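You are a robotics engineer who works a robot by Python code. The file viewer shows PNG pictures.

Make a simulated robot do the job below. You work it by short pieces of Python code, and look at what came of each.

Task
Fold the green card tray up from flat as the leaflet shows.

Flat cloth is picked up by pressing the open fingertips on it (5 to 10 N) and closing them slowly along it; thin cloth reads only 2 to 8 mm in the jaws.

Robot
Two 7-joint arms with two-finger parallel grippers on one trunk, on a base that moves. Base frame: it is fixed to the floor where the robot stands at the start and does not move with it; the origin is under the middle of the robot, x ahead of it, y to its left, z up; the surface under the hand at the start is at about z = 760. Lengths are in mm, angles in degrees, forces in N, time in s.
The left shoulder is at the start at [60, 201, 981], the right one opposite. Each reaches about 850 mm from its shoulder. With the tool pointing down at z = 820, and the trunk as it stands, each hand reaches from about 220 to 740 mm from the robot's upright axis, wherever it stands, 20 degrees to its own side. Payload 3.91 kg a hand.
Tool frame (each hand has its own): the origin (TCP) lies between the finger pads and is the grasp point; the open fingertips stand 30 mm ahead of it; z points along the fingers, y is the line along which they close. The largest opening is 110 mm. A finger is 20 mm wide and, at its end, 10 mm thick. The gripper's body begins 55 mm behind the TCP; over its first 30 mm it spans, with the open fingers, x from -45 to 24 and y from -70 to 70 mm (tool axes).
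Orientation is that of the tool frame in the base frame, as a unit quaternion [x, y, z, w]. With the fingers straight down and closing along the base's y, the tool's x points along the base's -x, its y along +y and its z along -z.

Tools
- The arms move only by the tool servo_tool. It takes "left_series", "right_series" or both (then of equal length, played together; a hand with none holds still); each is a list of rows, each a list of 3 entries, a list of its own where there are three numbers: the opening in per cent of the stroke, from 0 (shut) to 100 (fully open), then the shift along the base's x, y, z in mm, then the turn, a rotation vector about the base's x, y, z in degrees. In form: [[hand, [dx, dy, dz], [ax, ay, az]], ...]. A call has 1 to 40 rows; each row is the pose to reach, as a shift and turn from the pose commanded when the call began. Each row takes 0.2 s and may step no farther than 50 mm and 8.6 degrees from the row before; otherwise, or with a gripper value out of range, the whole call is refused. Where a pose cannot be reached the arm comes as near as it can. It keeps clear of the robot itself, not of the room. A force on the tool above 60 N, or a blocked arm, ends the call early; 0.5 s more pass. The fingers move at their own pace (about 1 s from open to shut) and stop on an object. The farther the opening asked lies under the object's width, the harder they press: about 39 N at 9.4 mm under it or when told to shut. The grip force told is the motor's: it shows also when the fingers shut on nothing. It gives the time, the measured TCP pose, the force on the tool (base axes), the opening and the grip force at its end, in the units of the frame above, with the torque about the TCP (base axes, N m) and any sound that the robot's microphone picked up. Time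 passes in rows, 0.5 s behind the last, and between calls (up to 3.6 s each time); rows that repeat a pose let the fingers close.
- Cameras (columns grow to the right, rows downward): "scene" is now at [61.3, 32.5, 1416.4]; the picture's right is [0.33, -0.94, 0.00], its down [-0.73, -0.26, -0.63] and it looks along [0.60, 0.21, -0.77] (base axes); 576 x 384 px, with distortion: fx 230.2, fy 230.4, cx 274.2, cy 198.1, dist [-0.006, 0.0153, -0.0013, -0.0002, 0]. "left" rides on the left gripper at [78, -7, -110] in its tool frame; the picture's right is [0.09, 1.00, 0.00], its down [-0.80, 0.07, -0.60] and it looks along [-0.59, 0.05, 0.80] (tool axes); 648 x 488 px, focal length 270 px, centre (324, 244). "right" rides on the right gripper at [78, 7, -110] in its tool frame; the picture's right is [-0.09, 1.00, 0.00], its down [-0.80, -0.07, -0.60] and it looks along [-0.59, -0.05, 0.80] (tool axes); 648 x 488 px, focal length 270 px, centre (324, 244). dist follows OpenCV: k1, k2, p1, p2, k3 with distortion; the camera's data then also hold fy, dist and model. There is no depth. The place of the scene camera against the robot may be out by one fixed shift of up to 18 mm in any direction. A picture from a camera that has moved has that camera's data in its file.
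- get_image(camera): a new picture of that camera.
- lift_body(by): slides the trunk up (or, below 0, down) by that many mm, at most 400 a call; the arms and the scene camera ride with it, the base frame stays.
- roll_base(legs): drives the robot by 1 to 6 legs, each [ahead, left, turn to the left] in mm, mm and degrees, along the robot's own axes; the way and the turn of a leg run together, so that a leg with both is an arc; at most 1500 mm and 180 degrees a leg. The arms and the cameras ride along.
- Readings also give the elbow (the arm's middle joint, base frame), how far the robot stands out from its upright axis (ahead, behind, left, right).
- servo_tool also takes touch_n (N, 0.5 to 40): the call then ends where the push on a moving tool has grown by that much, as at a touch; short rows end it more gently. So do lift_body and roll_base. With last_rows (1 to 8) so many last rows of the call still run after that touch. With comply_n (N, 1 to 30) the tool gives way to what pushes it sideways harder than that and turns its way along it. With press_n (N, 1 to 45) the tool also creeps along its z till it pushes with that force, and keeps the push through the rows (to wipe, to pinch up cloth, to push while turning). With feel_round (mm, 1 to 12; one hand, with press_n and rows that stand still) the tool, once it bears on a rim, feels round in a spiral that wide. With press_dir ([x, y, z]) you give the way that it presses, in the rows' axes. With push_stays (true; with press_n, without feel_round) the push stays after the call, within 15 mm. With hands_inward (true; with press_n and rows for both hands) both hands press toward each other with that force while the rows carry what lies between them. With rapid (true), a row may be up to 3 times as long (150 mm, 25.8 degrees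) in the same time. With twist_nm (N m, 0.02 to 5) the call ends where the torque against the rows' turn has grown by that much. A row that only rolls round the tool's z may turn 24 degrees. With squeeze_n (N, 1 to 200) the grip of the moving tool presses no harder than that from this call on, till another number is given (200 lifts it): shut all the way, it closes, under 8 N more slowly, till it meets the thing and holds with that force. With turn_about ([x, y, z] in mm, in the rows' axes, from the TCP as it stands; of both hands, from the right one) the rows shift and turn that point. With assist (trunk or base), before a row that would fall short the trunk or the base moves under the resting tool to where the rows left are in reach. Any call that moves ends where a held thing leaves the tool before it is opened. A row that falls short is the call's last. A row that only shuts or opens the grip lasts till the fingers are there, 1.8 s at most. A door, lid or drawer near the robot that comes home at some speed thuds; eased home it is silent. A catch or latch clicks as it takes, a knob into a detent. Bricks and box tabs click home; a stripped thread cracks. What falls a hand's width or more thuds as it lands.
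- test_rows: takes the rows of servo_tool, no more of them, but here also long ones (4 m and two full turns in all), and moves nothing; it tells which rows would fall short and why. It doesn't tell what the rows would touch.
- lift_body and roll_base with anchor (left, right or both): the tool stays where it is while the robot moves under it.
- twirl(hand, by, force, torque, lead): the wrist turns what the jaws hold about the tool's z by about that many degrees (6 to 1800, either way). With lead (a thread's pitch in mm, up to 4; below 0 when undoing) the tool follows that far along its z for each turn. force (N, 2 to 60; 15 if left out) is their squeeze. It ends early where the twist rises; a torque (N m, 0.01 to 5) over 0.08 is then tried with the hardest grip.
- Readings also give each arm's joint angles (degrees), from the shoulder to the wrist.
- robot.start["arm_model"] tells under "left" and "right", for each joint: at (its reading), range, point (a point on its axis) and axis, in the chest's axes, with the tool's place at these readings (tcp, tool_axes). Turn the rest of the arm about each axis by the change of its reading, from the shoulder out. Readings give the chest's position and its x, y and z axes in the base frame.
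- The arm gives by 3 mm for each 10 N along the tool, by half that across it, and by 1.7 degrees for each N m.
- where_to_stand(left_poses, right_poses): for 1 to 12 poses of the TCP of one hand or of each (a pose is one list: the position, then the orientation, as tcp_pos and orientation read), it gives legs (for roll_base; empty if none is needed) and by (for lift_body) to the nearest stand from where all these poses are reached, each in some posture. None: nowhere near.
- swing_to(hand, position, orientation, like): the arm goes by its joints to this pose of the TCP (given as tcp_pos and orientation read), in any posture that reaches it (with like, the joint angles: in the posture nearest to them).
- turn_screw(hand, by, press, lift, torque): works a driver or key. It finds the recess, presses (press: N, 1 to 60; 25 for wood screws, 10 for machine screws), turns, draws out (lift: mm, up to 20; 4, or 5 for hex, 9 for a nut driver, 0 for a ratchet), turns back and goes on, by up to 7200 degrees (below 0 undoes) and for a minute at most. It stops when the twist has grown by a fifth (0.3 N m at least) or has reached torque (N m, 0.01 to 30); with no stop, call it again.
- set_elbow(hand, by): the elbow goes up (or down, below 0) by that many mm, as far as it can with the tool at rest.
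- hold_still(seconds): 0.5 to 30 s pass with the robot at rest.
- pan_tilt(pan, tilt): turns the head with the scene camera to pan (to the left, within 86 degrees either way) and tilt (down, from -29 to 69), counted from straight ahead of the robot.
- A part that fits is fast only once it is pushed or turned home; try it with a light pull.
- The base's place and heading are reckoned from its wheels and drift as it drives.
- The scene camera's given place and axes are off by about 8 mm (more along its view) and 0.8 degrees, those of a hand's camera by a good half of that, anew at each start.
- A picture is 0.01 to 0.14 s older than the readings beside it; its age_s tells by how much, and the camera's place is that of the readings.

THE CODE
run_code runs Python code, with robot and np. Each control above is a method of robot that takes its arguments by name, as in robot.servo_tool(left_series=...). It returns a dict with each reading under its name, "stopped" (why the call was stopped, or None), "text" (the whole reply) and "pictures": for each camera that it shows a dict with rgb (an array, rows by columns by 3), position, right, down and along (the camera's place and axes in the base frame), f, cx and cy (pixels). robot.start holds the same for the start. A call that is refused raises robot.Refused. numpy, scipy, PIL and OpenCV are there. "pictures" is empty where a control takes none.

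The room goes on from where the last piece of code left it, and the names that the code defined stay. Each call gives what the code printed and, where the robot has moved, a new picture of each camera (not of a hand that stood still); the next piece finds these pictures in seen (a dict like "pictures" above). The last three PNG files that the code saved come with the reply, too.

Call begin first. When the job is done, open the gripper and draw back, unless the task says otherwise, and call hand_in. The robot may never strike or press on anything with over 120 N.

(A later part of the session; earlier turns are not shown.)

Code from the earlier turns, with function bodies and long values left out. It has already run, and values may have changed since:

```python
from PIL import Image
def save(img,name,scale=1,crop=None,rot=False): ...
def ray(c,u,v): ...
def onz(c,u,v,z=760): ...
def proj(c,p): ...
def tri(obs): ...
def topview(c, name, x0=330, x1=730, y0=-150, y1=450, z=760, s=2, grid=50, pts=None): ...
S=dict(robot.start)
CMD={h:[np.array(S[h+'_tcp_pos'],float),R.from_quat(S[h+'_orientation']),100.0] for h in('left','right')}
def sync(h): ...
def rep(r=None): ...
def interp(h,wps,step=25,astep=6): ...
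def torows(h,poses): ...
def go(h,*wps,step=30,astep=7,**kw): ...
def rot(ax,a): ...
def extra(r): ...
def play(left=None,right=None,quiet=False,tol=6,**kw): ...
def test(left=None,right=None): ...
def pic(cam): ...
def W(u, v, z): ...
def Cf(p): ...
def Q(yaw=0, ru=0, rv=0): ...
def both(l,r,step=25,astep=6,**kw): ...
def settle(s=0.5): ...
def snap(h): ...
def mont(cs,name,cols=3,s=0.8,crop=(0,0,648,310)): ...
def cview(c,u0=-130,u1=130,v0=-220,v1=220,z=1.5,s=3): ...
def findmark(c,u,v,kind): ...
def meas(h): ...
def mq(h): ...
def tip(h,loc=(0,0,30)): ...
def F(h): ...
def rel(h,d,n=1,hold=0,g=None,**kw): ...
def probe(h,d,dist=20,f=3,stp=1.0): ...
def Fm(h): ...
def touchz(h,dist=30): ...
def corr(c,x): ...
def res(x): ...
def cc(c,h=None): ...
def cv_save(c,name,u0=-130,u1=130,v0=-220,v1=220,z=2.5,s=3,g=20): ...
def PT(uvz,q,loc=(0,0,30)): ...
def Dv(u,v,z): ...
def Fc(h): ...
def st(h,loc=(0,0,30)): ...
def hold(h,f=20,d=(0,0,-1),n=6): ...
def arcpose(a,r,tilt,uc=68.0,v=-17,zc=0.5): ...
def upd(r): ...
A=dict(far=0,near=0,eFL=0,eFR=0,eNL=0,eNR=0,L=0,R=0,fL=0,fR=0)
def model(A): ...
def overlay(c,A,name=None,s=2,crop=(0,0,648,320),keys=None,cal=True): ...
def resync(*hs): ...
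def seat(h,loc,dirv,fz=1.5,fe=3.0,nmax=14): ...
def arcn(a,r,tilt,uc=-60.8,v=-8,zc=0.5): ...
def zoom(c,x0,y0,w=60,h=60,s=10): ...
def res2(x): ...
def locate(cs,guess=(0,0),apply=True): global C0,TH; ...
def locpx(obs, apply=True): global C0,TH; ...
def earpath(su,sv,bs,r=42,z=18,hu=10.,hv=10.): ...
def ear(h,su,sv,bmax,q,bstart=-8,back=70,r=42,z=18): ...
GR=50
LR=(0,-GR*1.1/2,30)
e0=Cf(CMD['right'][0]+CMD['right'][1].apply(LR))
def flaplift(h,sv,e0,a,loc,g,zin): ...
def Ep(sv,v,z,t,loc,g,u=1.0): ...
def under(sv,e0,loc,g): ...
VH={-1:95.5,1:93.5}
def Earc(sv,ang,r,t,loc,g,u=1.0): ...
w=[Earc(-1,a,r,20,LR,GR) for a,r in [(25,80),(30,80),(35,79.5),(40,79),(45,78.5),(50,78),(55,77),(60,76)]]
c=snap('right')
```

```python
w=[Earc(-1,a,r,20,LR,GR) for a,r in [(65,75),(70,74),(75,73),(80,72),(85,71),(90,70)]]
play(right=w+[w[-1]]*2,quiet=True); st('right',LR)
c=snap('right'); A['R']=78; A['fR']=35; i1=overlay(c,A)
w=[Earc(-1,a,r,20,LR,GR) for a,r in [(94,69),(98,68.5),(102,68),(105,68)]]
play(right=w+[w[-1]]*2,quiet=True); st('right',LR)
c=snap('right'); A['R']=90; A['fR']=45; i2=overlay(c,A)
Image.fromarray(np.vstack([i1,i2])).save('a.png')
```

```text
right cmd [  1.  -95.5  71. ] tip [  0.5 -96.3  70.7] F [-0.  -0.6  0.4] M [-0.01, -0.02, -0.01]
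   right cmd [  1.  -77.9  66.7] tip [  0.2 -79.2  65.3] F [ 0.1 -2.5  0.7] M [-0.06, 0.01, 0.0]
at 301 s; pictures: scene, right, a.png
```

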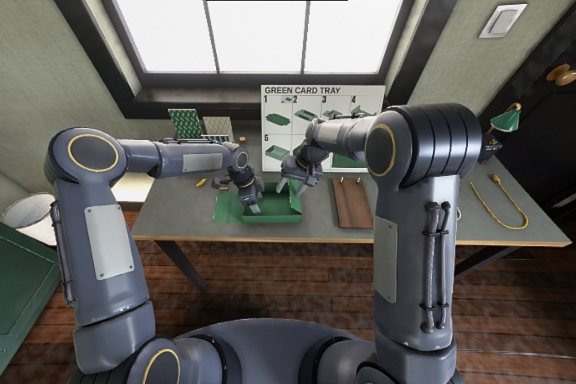

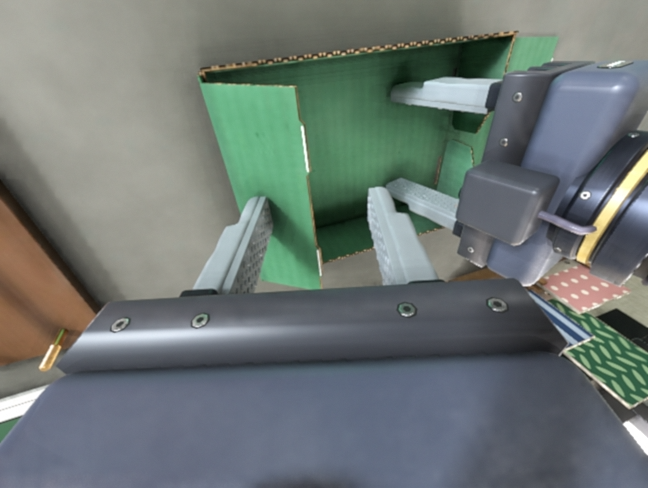

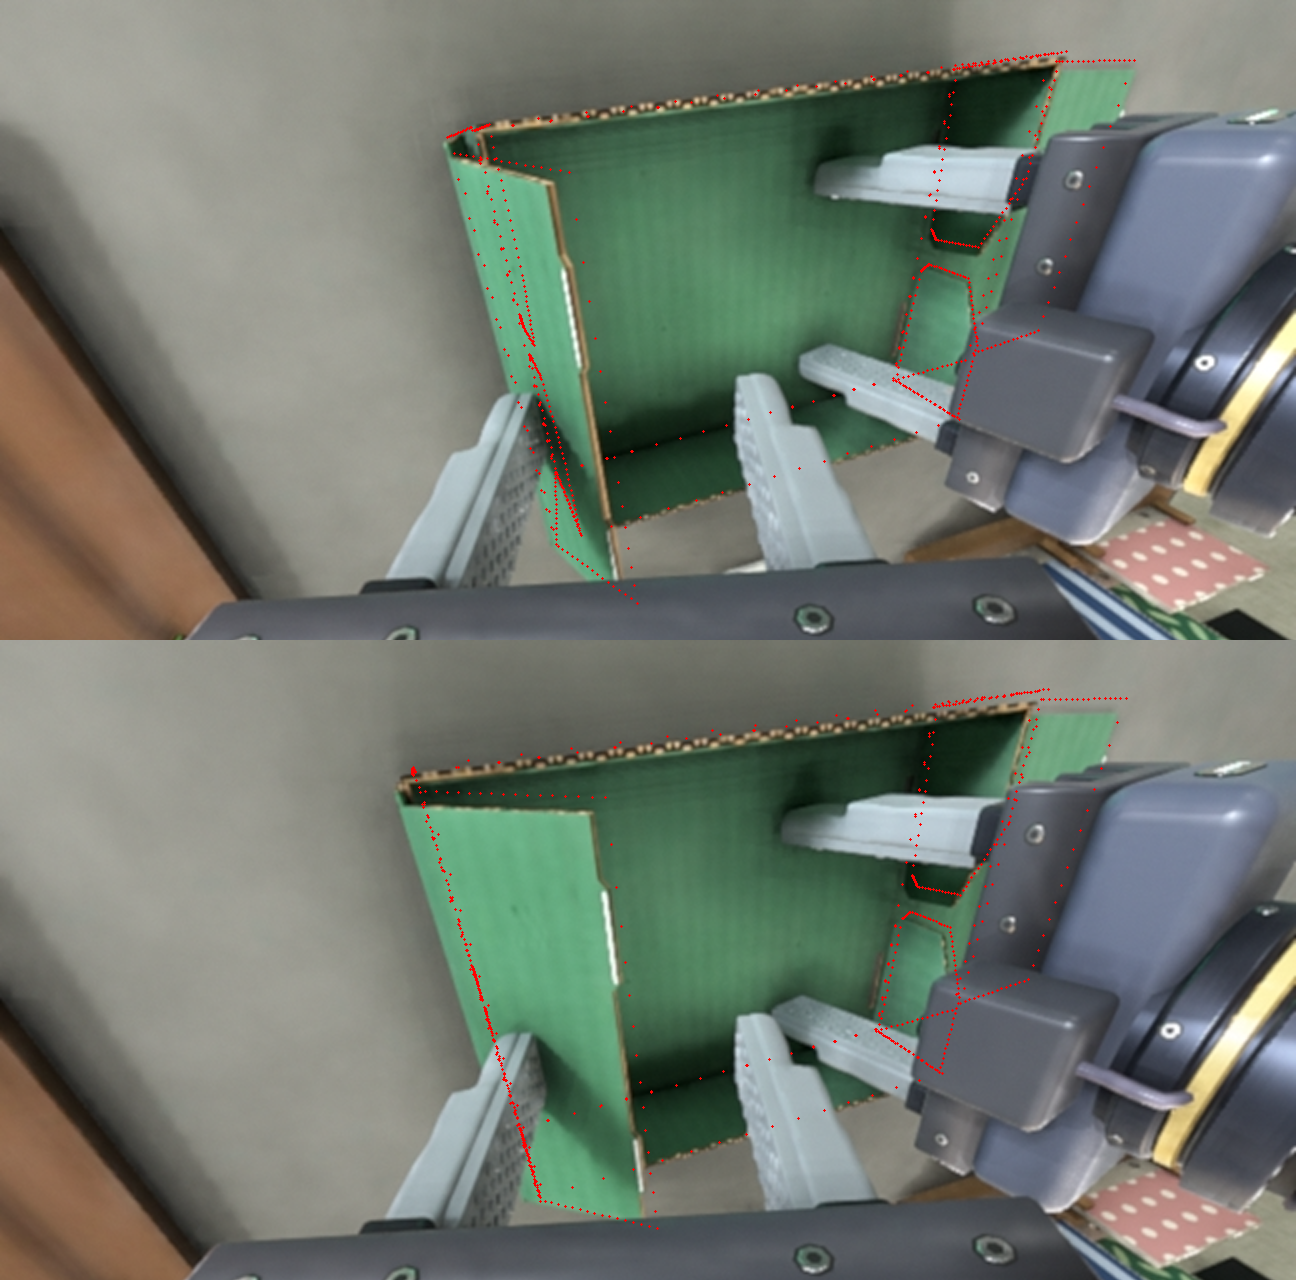

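```python
w=[Earc(-1,a,r,20,LR,GR) for a,r in [(98,69),(90,70),(82,72),(74,74),(66,76),(58,78),(50,82),(44,88),(40,96)]]
play(right=w+[w[-1]]*2,quiet=True); st('right',LR)
c=snap('right'); A['R']=52; A['fR']=12; overlay(c,A,'a.png')
```

```text
right cmd [   1.  -169.    62.7] tip [   2.4 -170.7   61.7] F [ 0. -0. -0.] M [0.01, -0.01, -0.02]
at 303 s; pictures: scene, right, a.png
```

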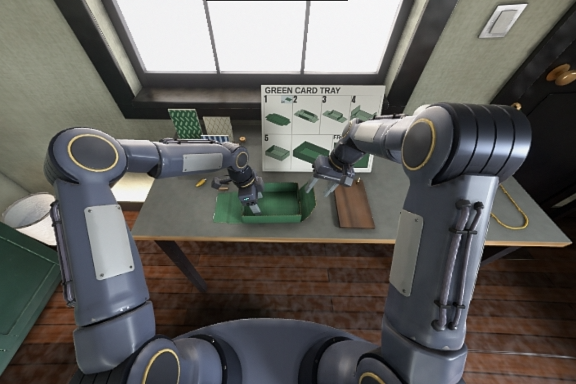

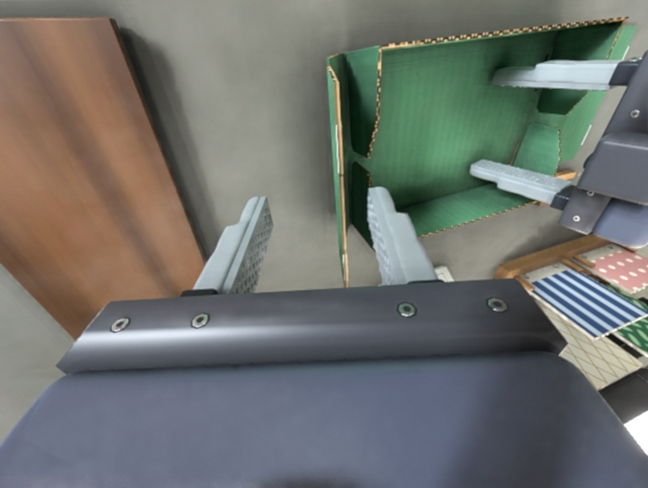

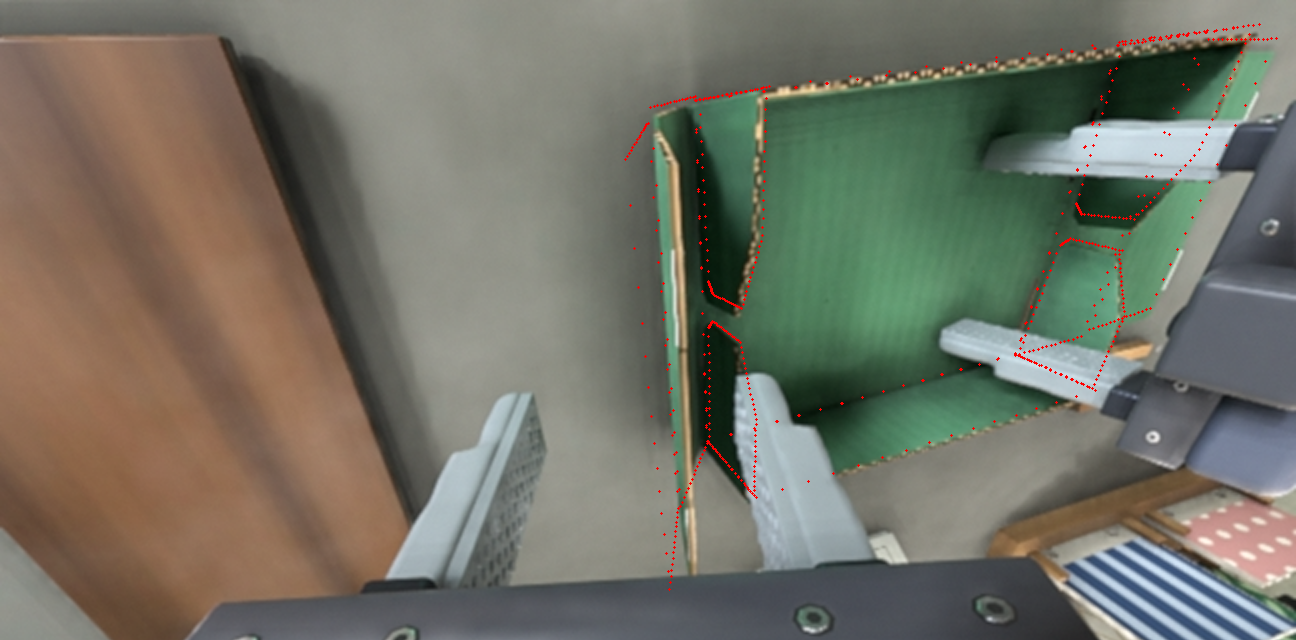

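```python
A['R']=54; A['fR']=22
rel('right',Dv(0,2,50),4,1)
rel('left',[0,0,75],5,1); resync()
qR=Q(90,8); qL=Q(0,-3.2); GL=50; LL=(0,GL*1.1/2,30)
wl=interp('left',[(W(0,140,125),Q(-45),GL),(PT((0,199,80),qL,LL),qL,GL),(PT((0,199,22),qL,LL),)],20,7)
wr=interp('right',[(W(0,-130,155),Q(45,10),60),(PT((0,-48,120),qR,(10,0,30)),qR,60),(PT((0,-48,5),qR,(10,0,30)),)],20,7)
t=test(wl,wr)
if t.startswith('every'):
    play(wl+[wl[-1]],wr+[wr[-1]],quiet=True)
    hold('right',18,n=12); st('left',LL)
    c=snap('left'); overlay(c,A,'a.png')
```

```text
every row is in reach
   right cmd [  0.6 -38.9   3.1] tip [  0.6 -38.9   3.1] F [-2.7 -1.6 16. ] M [-0.18, 0.12, -0.01]
   left cmd [  0. 199.  22.] tip [ -0.9 201.6  21.2] F [-0.   0.   0.1] M [0.0, 0.03, 0.03]
at 315 s; pictures: scene, right, left, a.png
```

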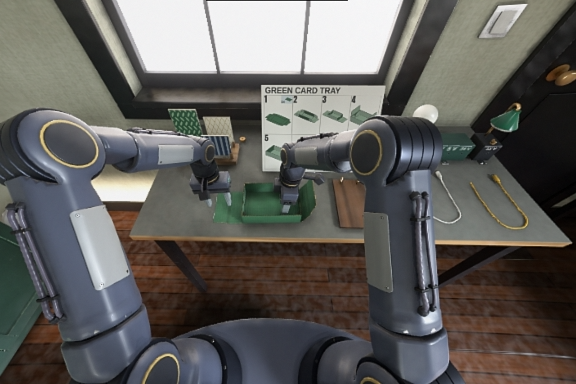

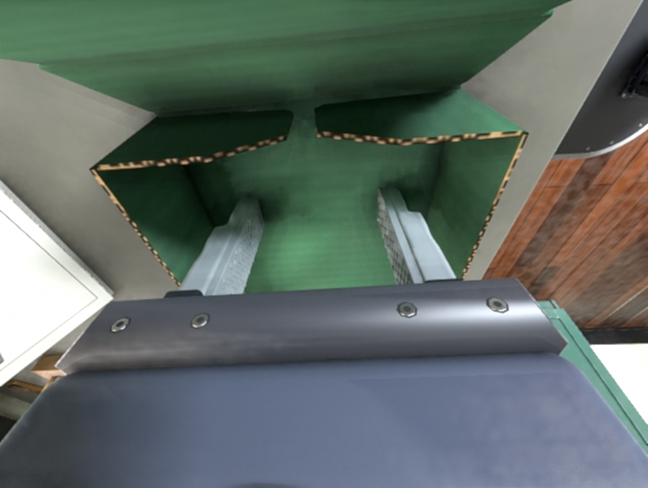

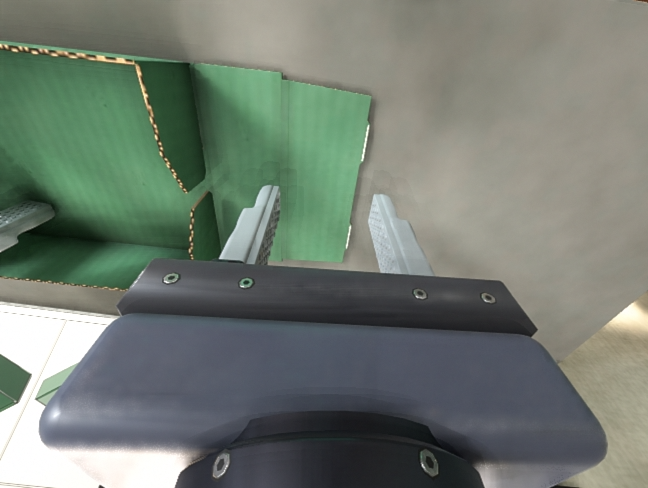

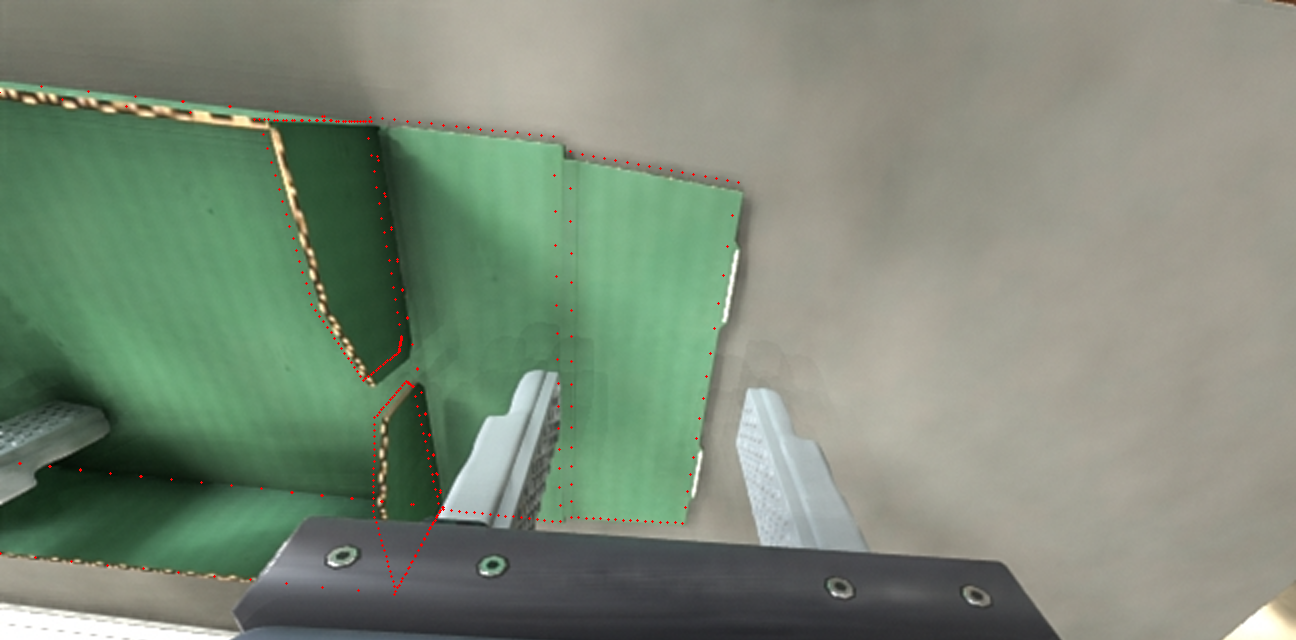

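```python
go('left',(PT((1,196,2.5),qL,LL),),step=4,quiet=True); rel('left',[0,0,0],1,2); st('left',LL)
print(seat('left',LL,(0,-0.8,0),fz=0.9,fe=2.4))
```

```text
left cmd [  1.  196.    2.5] tip [  1.1 198.    2.8] F [-0.2  0.1 -0.3] M [0.01, 0.0, 0.01]
   left cmd [  1.  196.    0.7] tip [  0.5 198.2  -0.1] F [-1.4 -0.1  1.8] M [-0.01, 0.08, 0.03]
   left cmd [  1.  195.2   0.7] tip [  0.5 198.   -0.1] F [-1.2  1.   2.1] M [0.1, 0.05, 0.04]
   left cmd [  1.  194.4   0.7] tip [  0.9 195.6   0.7] F [-0.9  1.4  1.8] M [0.09, 0.07, 0.02]
   left cmd [  1.  193.6   0.7] tip [  0.7 195.2   0.7] F [1.  1.4 1.6] M [0.12, -0.04, 0.0]
   left cmd [  1.  192.8   0.7] tip [  0.9 194.7   0.3] F [-0.9  1.5  1.7] M [0.13, 0.02, 0.01]
   left cmd [  1.  192.    0.7] tip [  2.  192.7  -0.2] F [-0.7  1.7  1.7] M [0.09, 0.1, 0.0]
   left cmd [  1.  191.2   0.7] tip [  1.9 192.4  -0.2] F [0.2 1.9 1.7] M [0.13, -0.01, -0.03]
   left cmd [  1.  190.4   0.7] tip [  1.8 192.4  -0.2] F [1.  1.6 2. ] M [0.06, 0.04, -0.05]
   left cmd [  1.  189.6   0.7] tip [  0.5 192.9   0.9] F [1.5 3.2 1.5] M [0.2, -0.01, -0.05]
   left cmd [  1.  188.8   0.7] tip [  0.4 192.7   0.9] F [1.4 4.7 2.2] M [0.23, 0.01, -0.08]
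   left cmd [  1.  188.    0.7] tip [  0.5 192.5   0.8] F [1.8 5.9 2. ] M [0.28, 0.01, -0.09]
True
at 326 s; pictures: scene, left
```

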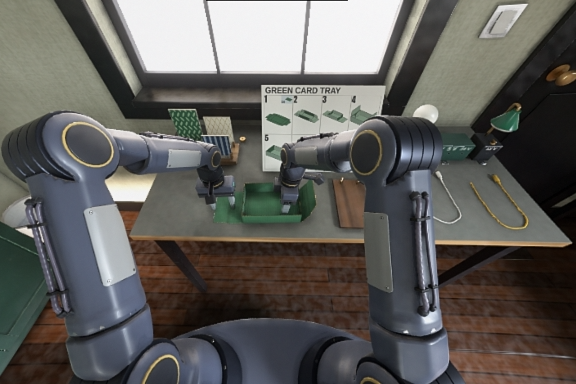

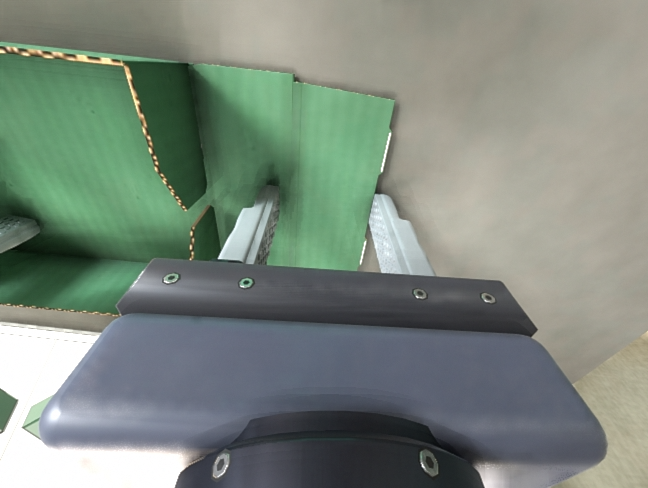

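```python
e0=Cf(CMD['left'][0]+CMD['left'][1].apply(LL)); print(e0)
w=[flaplift('left',1,e0,a,LL,GL,e0[2]+3.2) for a in (4,8,12,16,20,25,25)]
play(left=w,quiet=True); st('left',LL)
c=snap('left'); A['fL']=25; overlay(c,A,'a.png')
```

```text
[  1.  188.    0.7]
   left cmd [  1.  183.6  20.4] tip [  0.  184.2  19.6] F [-0.1  0.3 -0.3] M [0.01, -0.04, 0.0]
at 328 s; pictures: scene, left, a.png
```

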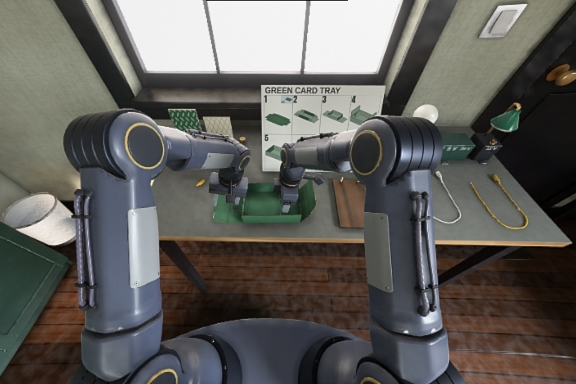

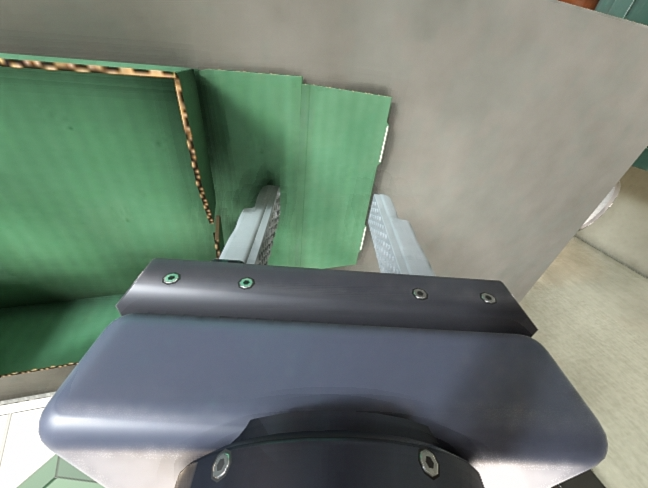

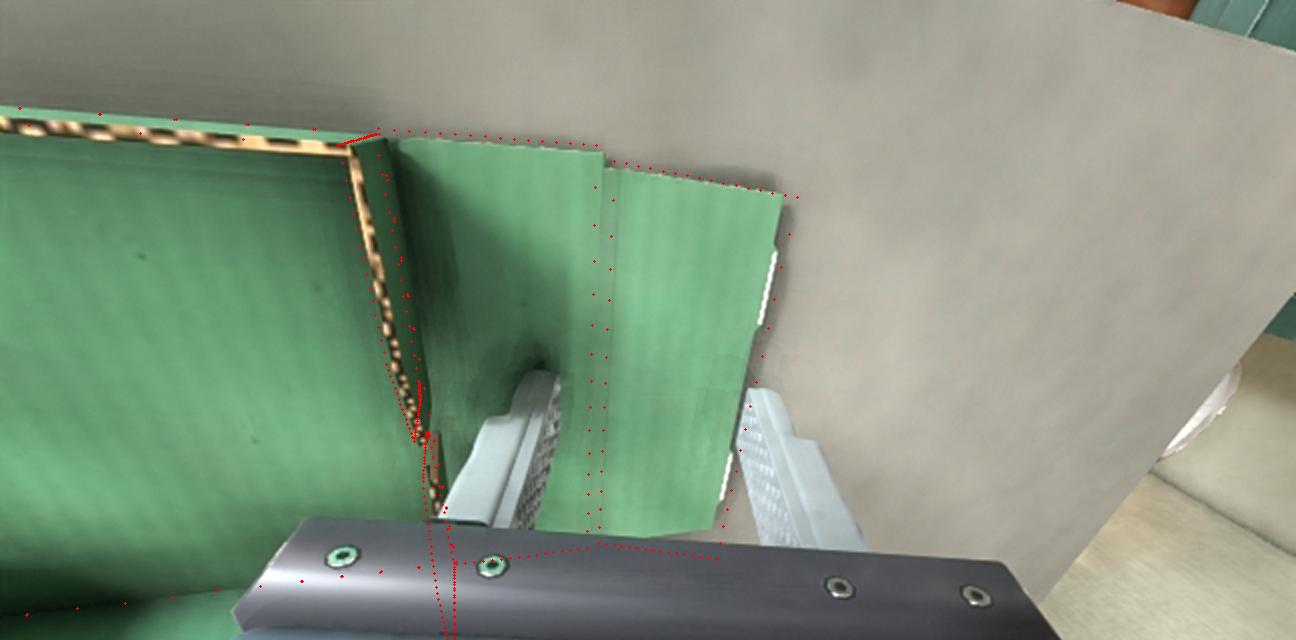

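```python
go('left',(PT((1,194,18),qL,LL),qL),(PT((1,194,0.8),qL,LL),),step=4,astep=5,quiet=True); rel('left',[0,0,0],1,2); st('left',LL)
ok=seat('left',LL,(0,-0.8,0),fz=0.9,fe=2.4)
if ok:
    e0=Cf(CMD['left'][0]+CMD['left'][1].apply(LL)); print(e0)
    w=[flaplift('left',1,e0,a,LL,GL,e0[2]+3.2) for a in (4,8,12,16,20,25,25)]
    play(left=w,quiet=True); st('left',LL)
    c=snap('left'); A['fL']=25; overlay(c,A,'a.png')
```

```text
left cmd [  1.  194.    0.8] tip [  0.8 195.7   0.9] F [ 0.7 -0.7  1.3] M [0.05, 0.0, -0.04]
   left cmd [  1.  194.    0.8] tip [  0.8 195.7   0.9] F [ 0.7 -0.7  1.3] M [0.05, 0.0, -0.04]
   left cmd [  1.  193.2   0.8] tip [  0.8 195.5   0.9] F [1.6 0.6 1.6] M [0.06, 0.04, -0.05]
   left cmd [  1.  192.4   0.8] tip [  0.5 193.7   1.9] F [0.6 1.3 1.6] M [0.14, 0.03, -0.07]
   left cmd [  1.  191.6   0.8] tip [  0.4 193.4   1.9] F [-0.9  1.9  1.7] M [0.07, 0.07, -0.01]
   left cmd [  1.  190.8   0.8] tip [  0.7 192.8   1. ] F [-0.4  2.4  1.9] M [0.15, 0.08, 0.0]
   left cmd [  1.  190.    0.8] tip [  0.8 192.7   1. ] F [-1.   3.6  2. ] M [0.17, 0.07, 0.03]
   left cmd [  1.  189.2   0.8] tip [  0.7 192.6   1. ] F [-1.2  3.9  1.6] M [0.2, 0.07, 0.04]
   left cmd [  1.  188.4   0.8] tip [  0.7 192.4   1. ] F [0.7 6.2 1.9] M [0.21, 0.01, -0.07]
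[  1.  188.4   0.8]
   left cmd [  1.  184.   20.5] tip [ -0.9 188.1  20.6] F [0.4 4.6 1.8] M [0.14, 0.03, -0.04]
at 338 s; pictures: scene, a.png
```

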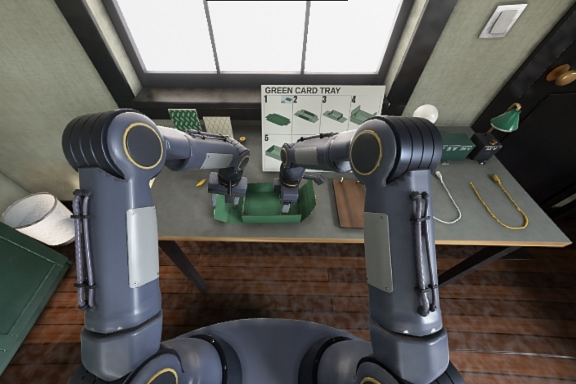

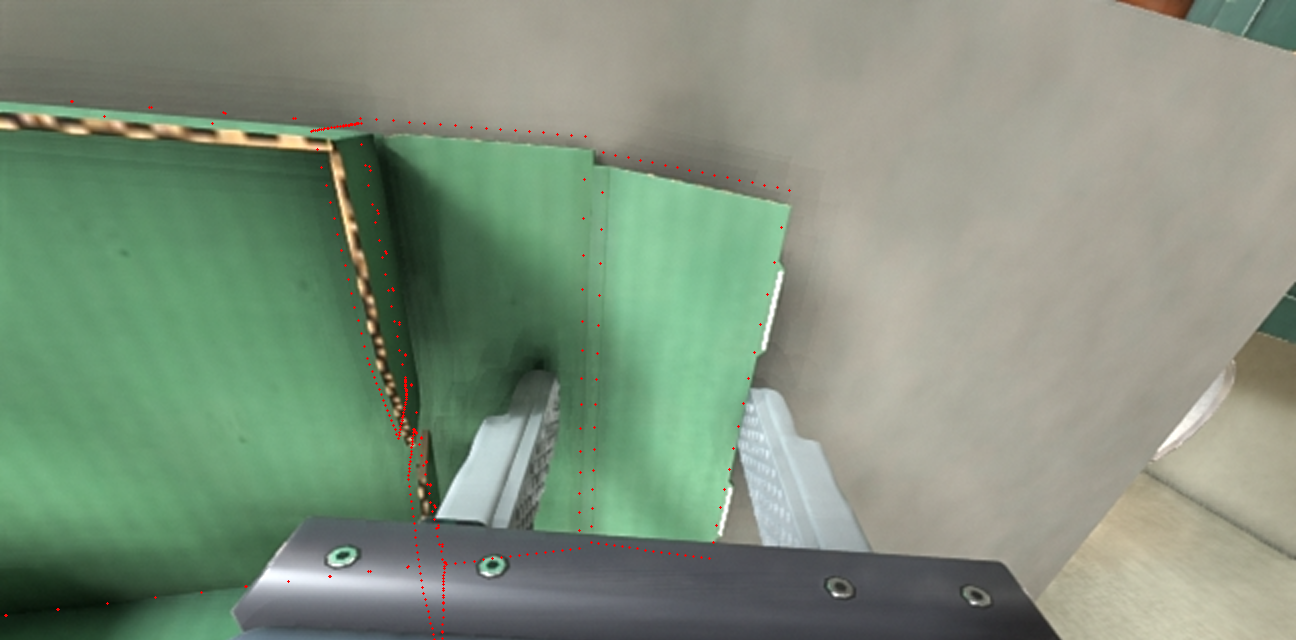

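```python
VH[1]=93.5
w=under(1,e0,LL,GL); w2=[Earc(1,a,r,20,LL,GL) for a,r in [(25,80),(30,80),(35,79.5),(40,79),(45,78.5),(50,78),(55,77),(60,76)]]
t=test(left=w+w2)
play(left=w+[w[-1]]*2,quiet=True); st('left',LL)
c=snap('left'); A['fL']=50; i1=overlay(c,A)
if Fc('left')[1]>0.6:
    play(left=w2+[w2[-1]]*2,quiet=True); st('left',LL)
c=snap('left'); A['L']=46; A['fL']=33; i2=overlay(c,A)
Image.fromarray(np.vstack([i1,i2])).save('a.png')
```

```text
every row is in reach
   left cmd [  1.  169.1  28.9] tip [  1.5 171.   27. ] F [-0.8  1.5  0.5] M [0.04, 0.04, 0.01]
   left cmd [  1.  131.5  66.8] tip [ -0.3 134.4  65.7] F [0.4 0.9 0.2] M [0.08, 0.03, -0.02]
at 343 s; pictures: scene, left, a.png
```

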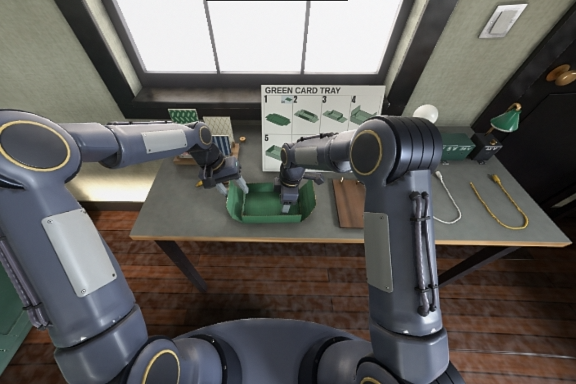

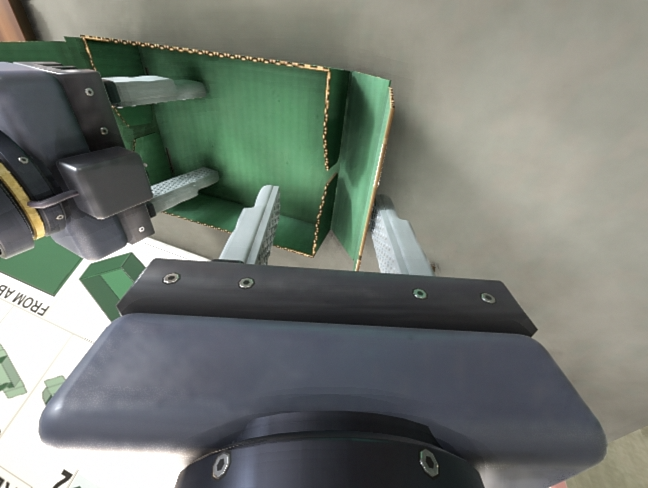

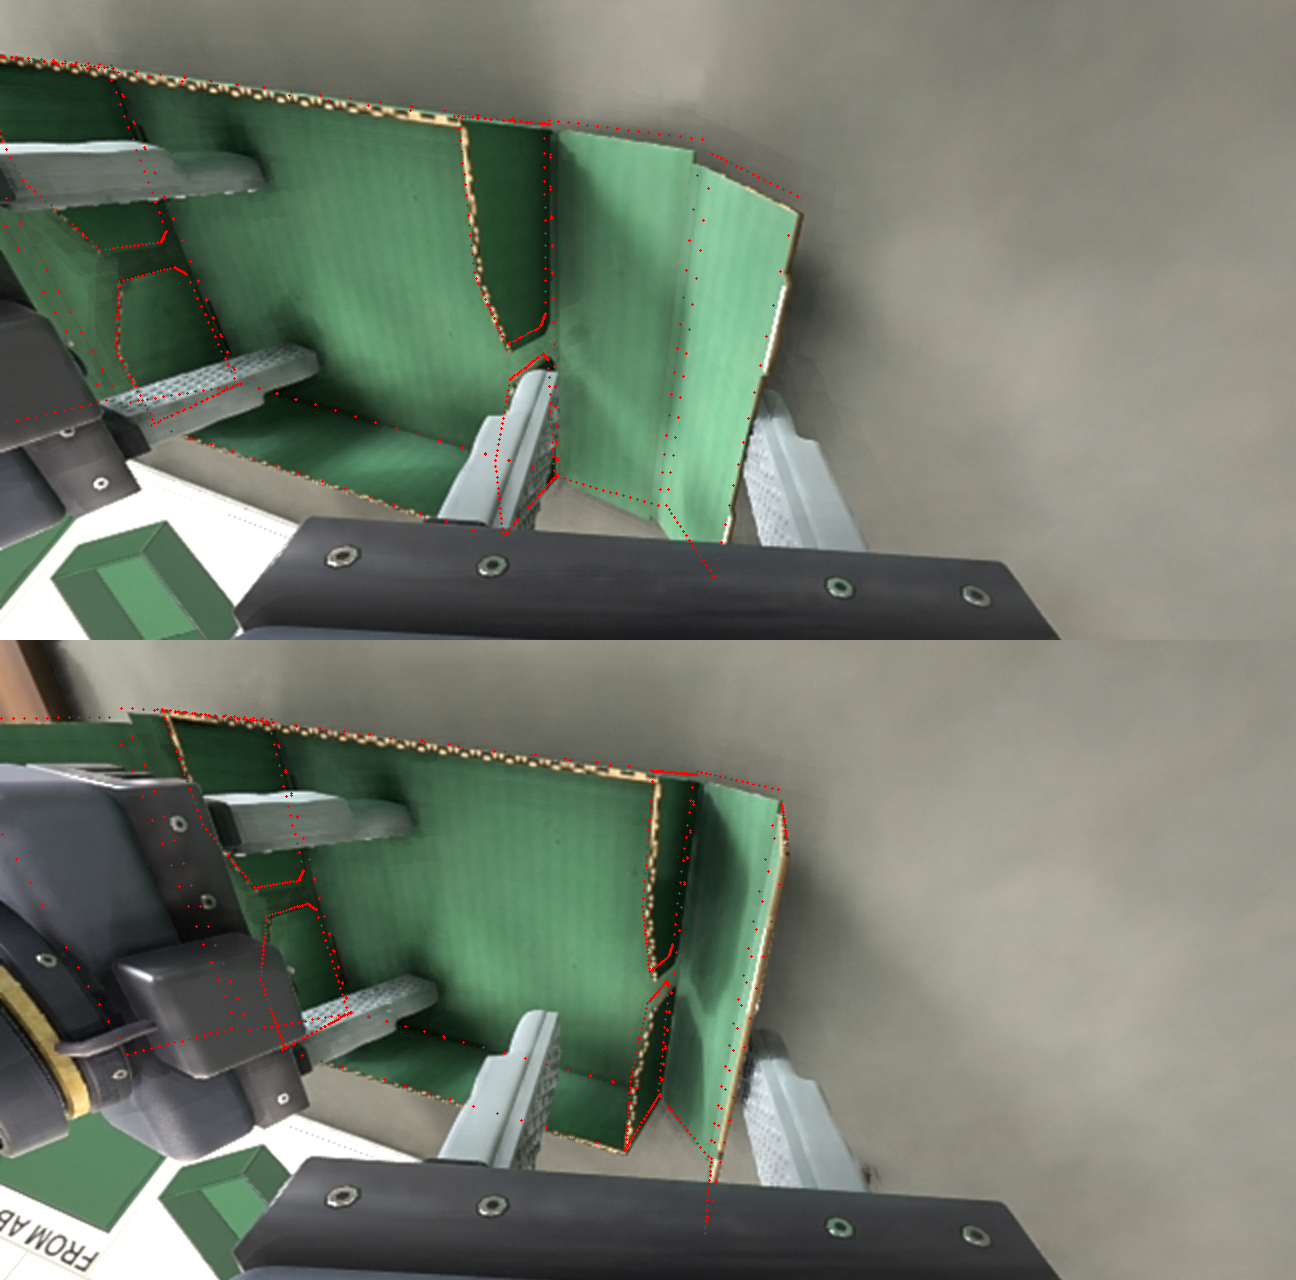

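```python
w=[Earc(1,a,r,22,LL,GL) for a,r in [(65,75),(70,74),(75,73),(80,72),(85,71),(90,70),(94,69),(98,68.5),(102,68),(106,68)]]
play(left=w+[w[-1]]*3,quiet=True); st('left',LL)
c=snap('left'); A['L']=90; A['fL']=45; i1=overlay(c,A)
w=[Earc(1,a,r,22,LL,GL) for a,r in [(98,69),(90,70),(82,72),(74,74),(66,76),(58,78),(52,80)]]
play(left=w+[w[-1]]*2,quiet=True); st('left',LL)
c=snap('left'); A['L']=54; A['fL']=22; i2=overlay(c,A)
Image.fromarray(np.vstack([i1,i2])).save('a.png')
```

```text
left cmd [ 1.  74.8 66.4] tip [ 0.4 77.2 65. ] F [-0.   2.5  1.2] M [0.11, 0.02, -0.03]
   left cmd [  1.  142.8  64. ] tip [ -0.2 144.   64.3] F [ 0.3 -0.1  0.1] M [0.0, 0.05, 0.02]
at 347 s; pictures: scene, left, a.png
```

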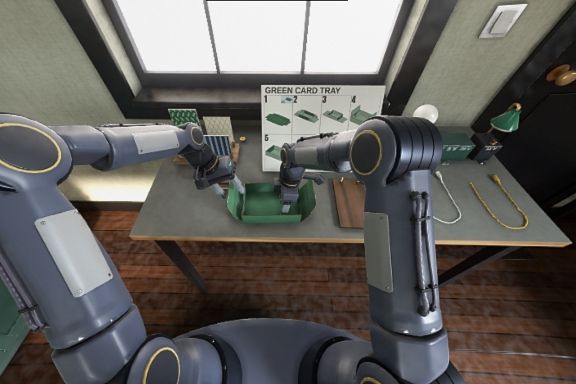

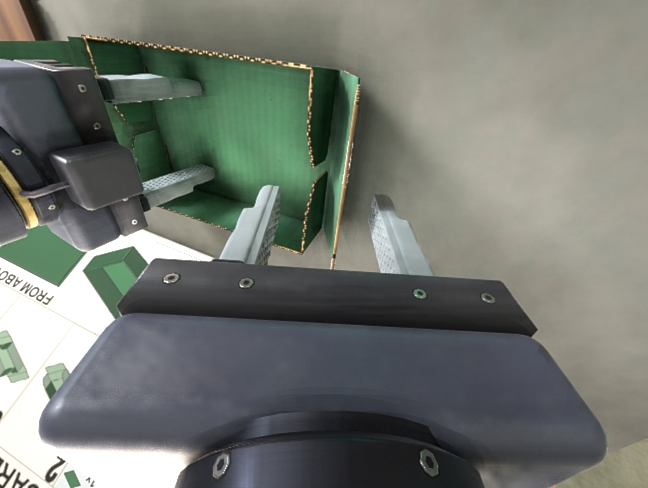

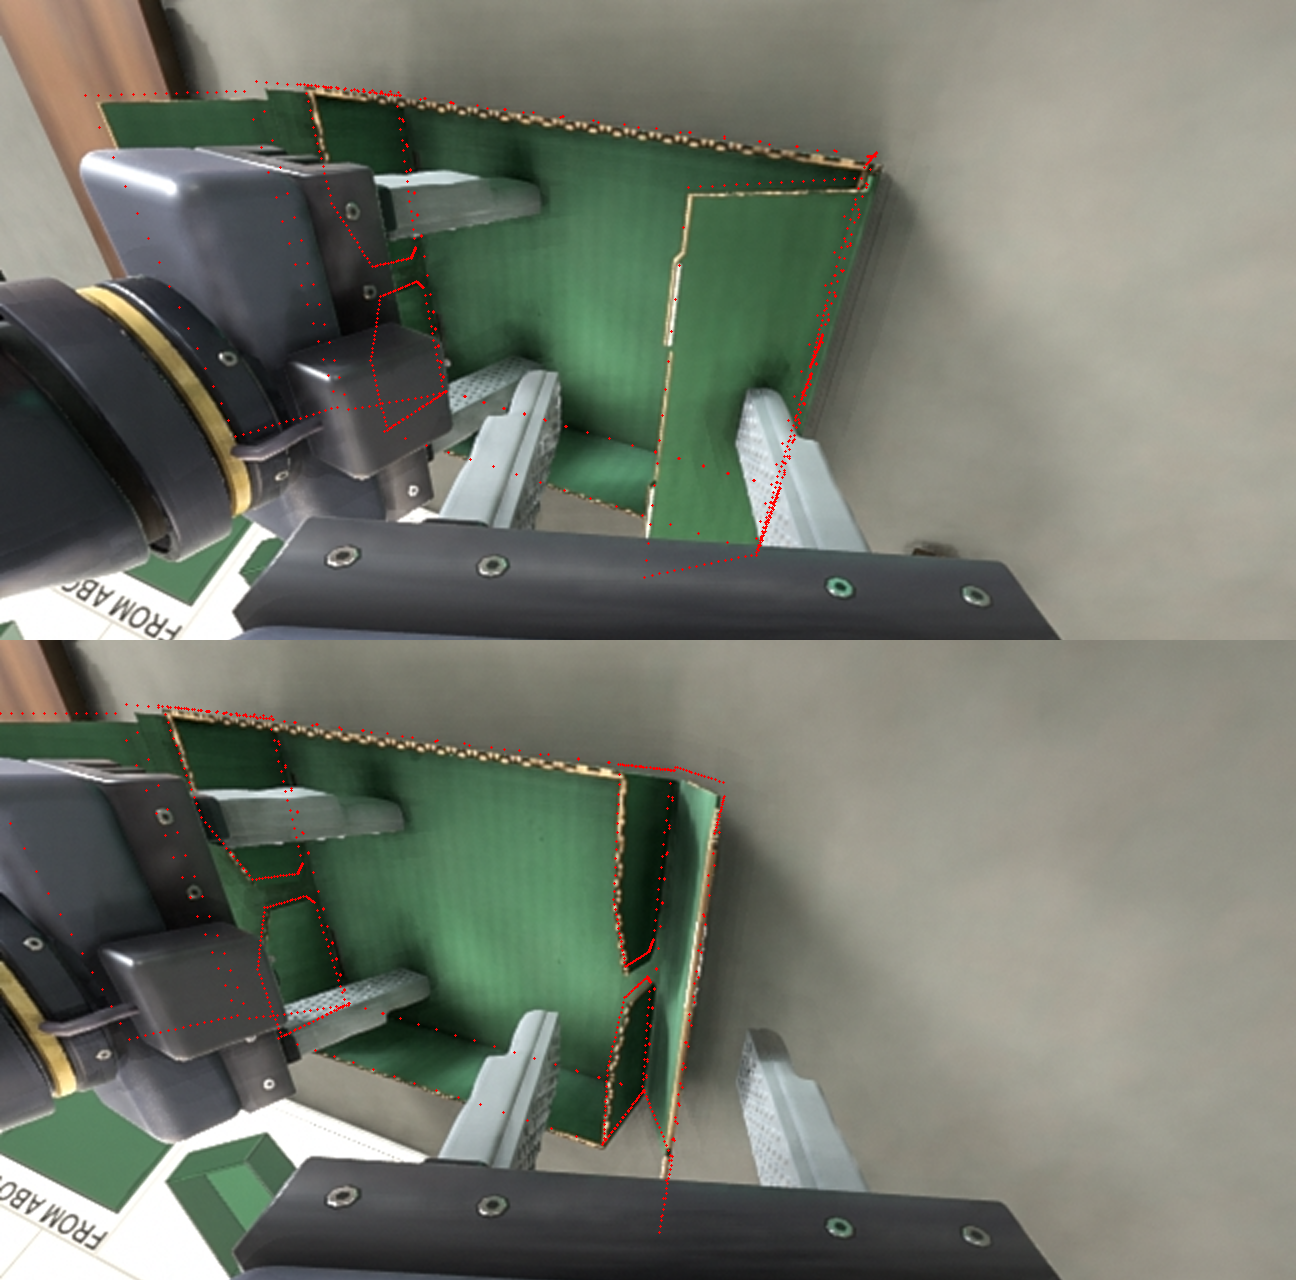

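```python
def Ip(sv,s,z,t,w,u=1.0):
    q=Q(0,-sv*t); return (PT((u,sv*(VH[sv]+s),z),q,(0,-sv*w/2,30)),q,w/1.1)
VH[1]=92.5   # commanded frame: this arm settles about 1.5 mm farther out
w=interp('left',[Ip(1,5,112,25,50),Ip(1,62,108,45,45),Ip(1,58,68,45,45)],12,5)
w2=[Ip(1,s,z,45,45) for s,z in [(50,68),(44,68),(36,70.5),(28,72.5),(20,74),(12,75),(4,75),(-4,75),(-11,74.5),(-17,73.5),(-23,72)]]
t=test(left=w+w2)
if t.startswith('every'):
    play(left=w+[w[-1]]*2,quiet=True); st('left',(0,-22.5,30))
    c=snap('left'); i1=overlay(c,A)
    play(left=w2+[w2[-1]]*3,quiet=True); st('left',(0,-22.5,30))
    c=snap('left'); A['L']=90; A['fL']=45; i2=overlay(c,A)
    Image.fromarray(np.vstack([i1,i2])).save('a.png')
```

```text
every row is in reach
   left cmd [  1.  150.5  68. ] tip [  0.4 152.   66.3] F [ 0.2  0.1 -0.2] M [-0.01, 0.0, -0.04]
   left cmd [ 1.  69.5 72. ] tip [-0.2 72.  71.3] F [0.6 1.3 0.8] M [-0.03, -0.02, 0.01]
at 353 s; pictures: scene, left, a.png
```

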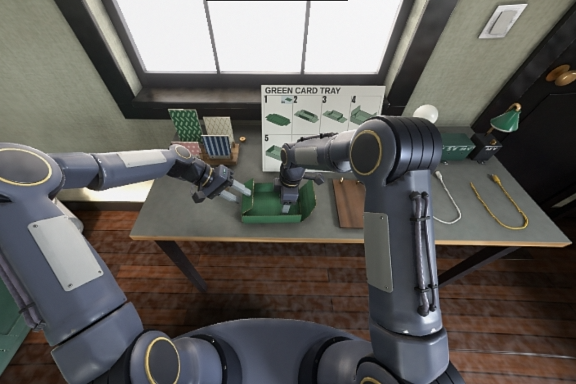

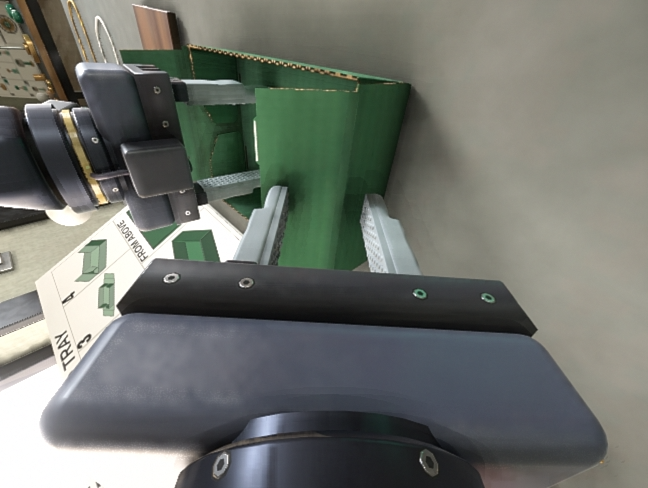

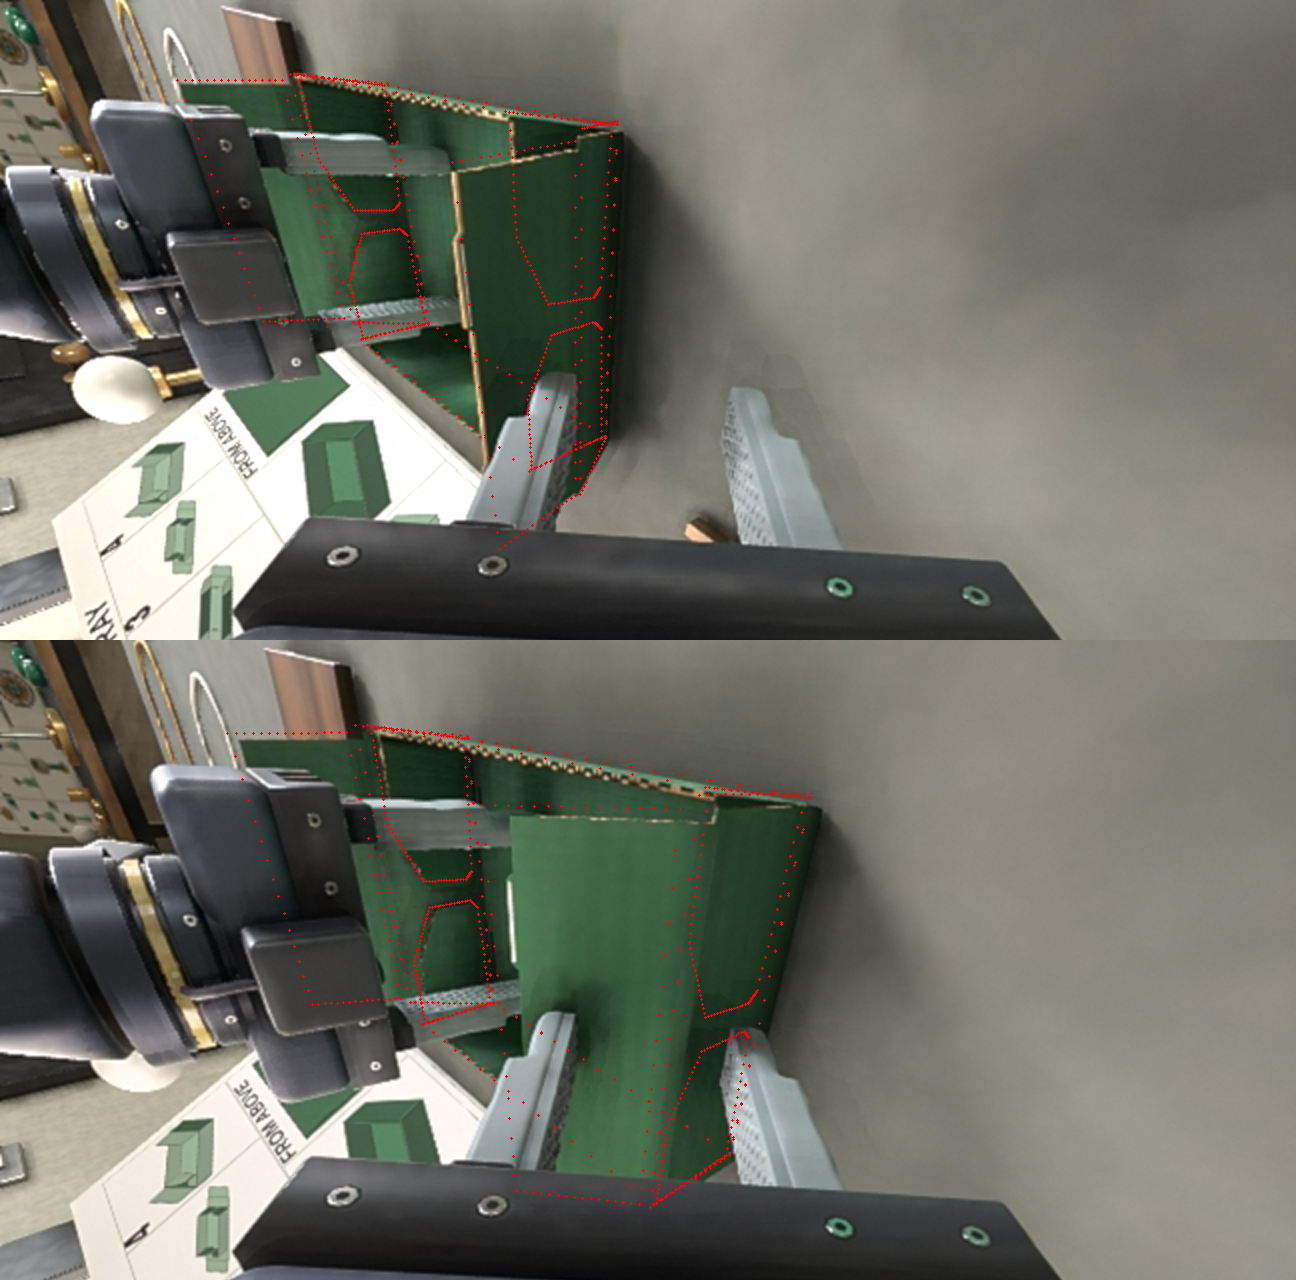

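```python
def roll(sv,psi,t,r=31,sO=2.5,w=None):
    p=np.radians(psi); hs=-2.0-2.5*max(0,(psi-90)/90)
    s=hs-r*np.sin(p)+np.cos(p); z=50.5+r*np.cos(p)+np.sin(p)
    if w is None: w=(sO-s)/np.cos(np.radians(t))
    return Ip(sv,s,z,t,w),(round(s,1),round(z,1),round(w,1))
seq=[(52,44,45),(60,42,45),(68,38,45),(76,35,45),(84,31,42),(92,27,None)]
w=[roll(1,p,t,w=ww) for p,t,ww in seq]; print([x[1] for x in w]); w=[x[0] for x in w]
w=[x for x in w for _ in range(2)]
play(left=w+[w[-1]]*2,quiet=True); st('left'); print(S['left_opening'],S['left_grip_force'])
c=snap('left'); A['fL']=92; i1=overlay(c,A)
seq=[(99,24),(106,21),(113,18),(120,15)]
w=[roll(1,p,t) for p,t in seq]; print([x[1] for x in w]); w=[x[0] for x in w]
w=[(w[0][0],w[0][1],CMD['left'][2]),w[1],(w[2][0],w[2][1],w[1][2]),w[3]]
w=[x for x in w for _ in range(2)]
play(left=w+[w[-1]]*2,quiet=True); st('left'); print(S['left_opening'],S['left_grip_force'])
c=snap('left'); A['fL']=120; i2=overlay(c,A)
Image.fromarray(np.vstack([i1,i2])).save('a.png')
```

```text
[(np.float64(-25.8), np.float64(70.4), 45), (np.float64(-28.3), np.float64(66.9), 45), (np.float64(-30.4), np.float64(63.0), 45), (np.float64(-31.8), np.float64(59.0), 45), (np.float64(-32.7), np.float64(54.7), 42), (np.float64(-33.1), np.float64(50.4), np.float64(39.9))]
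   left cmd [ 1.  77.2 41.4] tip [-0.1 79.  41.5] F [0.4 0.1 1.2] M [-0.02, 0.01, 0.04]
55.1 0.3
[(np.float64(-33.0), np.float64(46.6), np.float64(38.9)), (np.float64(-32.5), np.float64(42.9), np.float64(37.5)), (np.float64(-31.6), np.float64(39.3), np.float64(35.8)), (np.float64(-30.2), np.float64(35.9), np.float64(33.8))]
   left cmd [ 1.  78.7 31.5] tip [ 0.1 81.2 30.2] F [-0.2 -0.   0.8] M [-0.03, 0.05, -0.06]
33.4 1.2
at 359 s; pictures: scene, left, a.png
```

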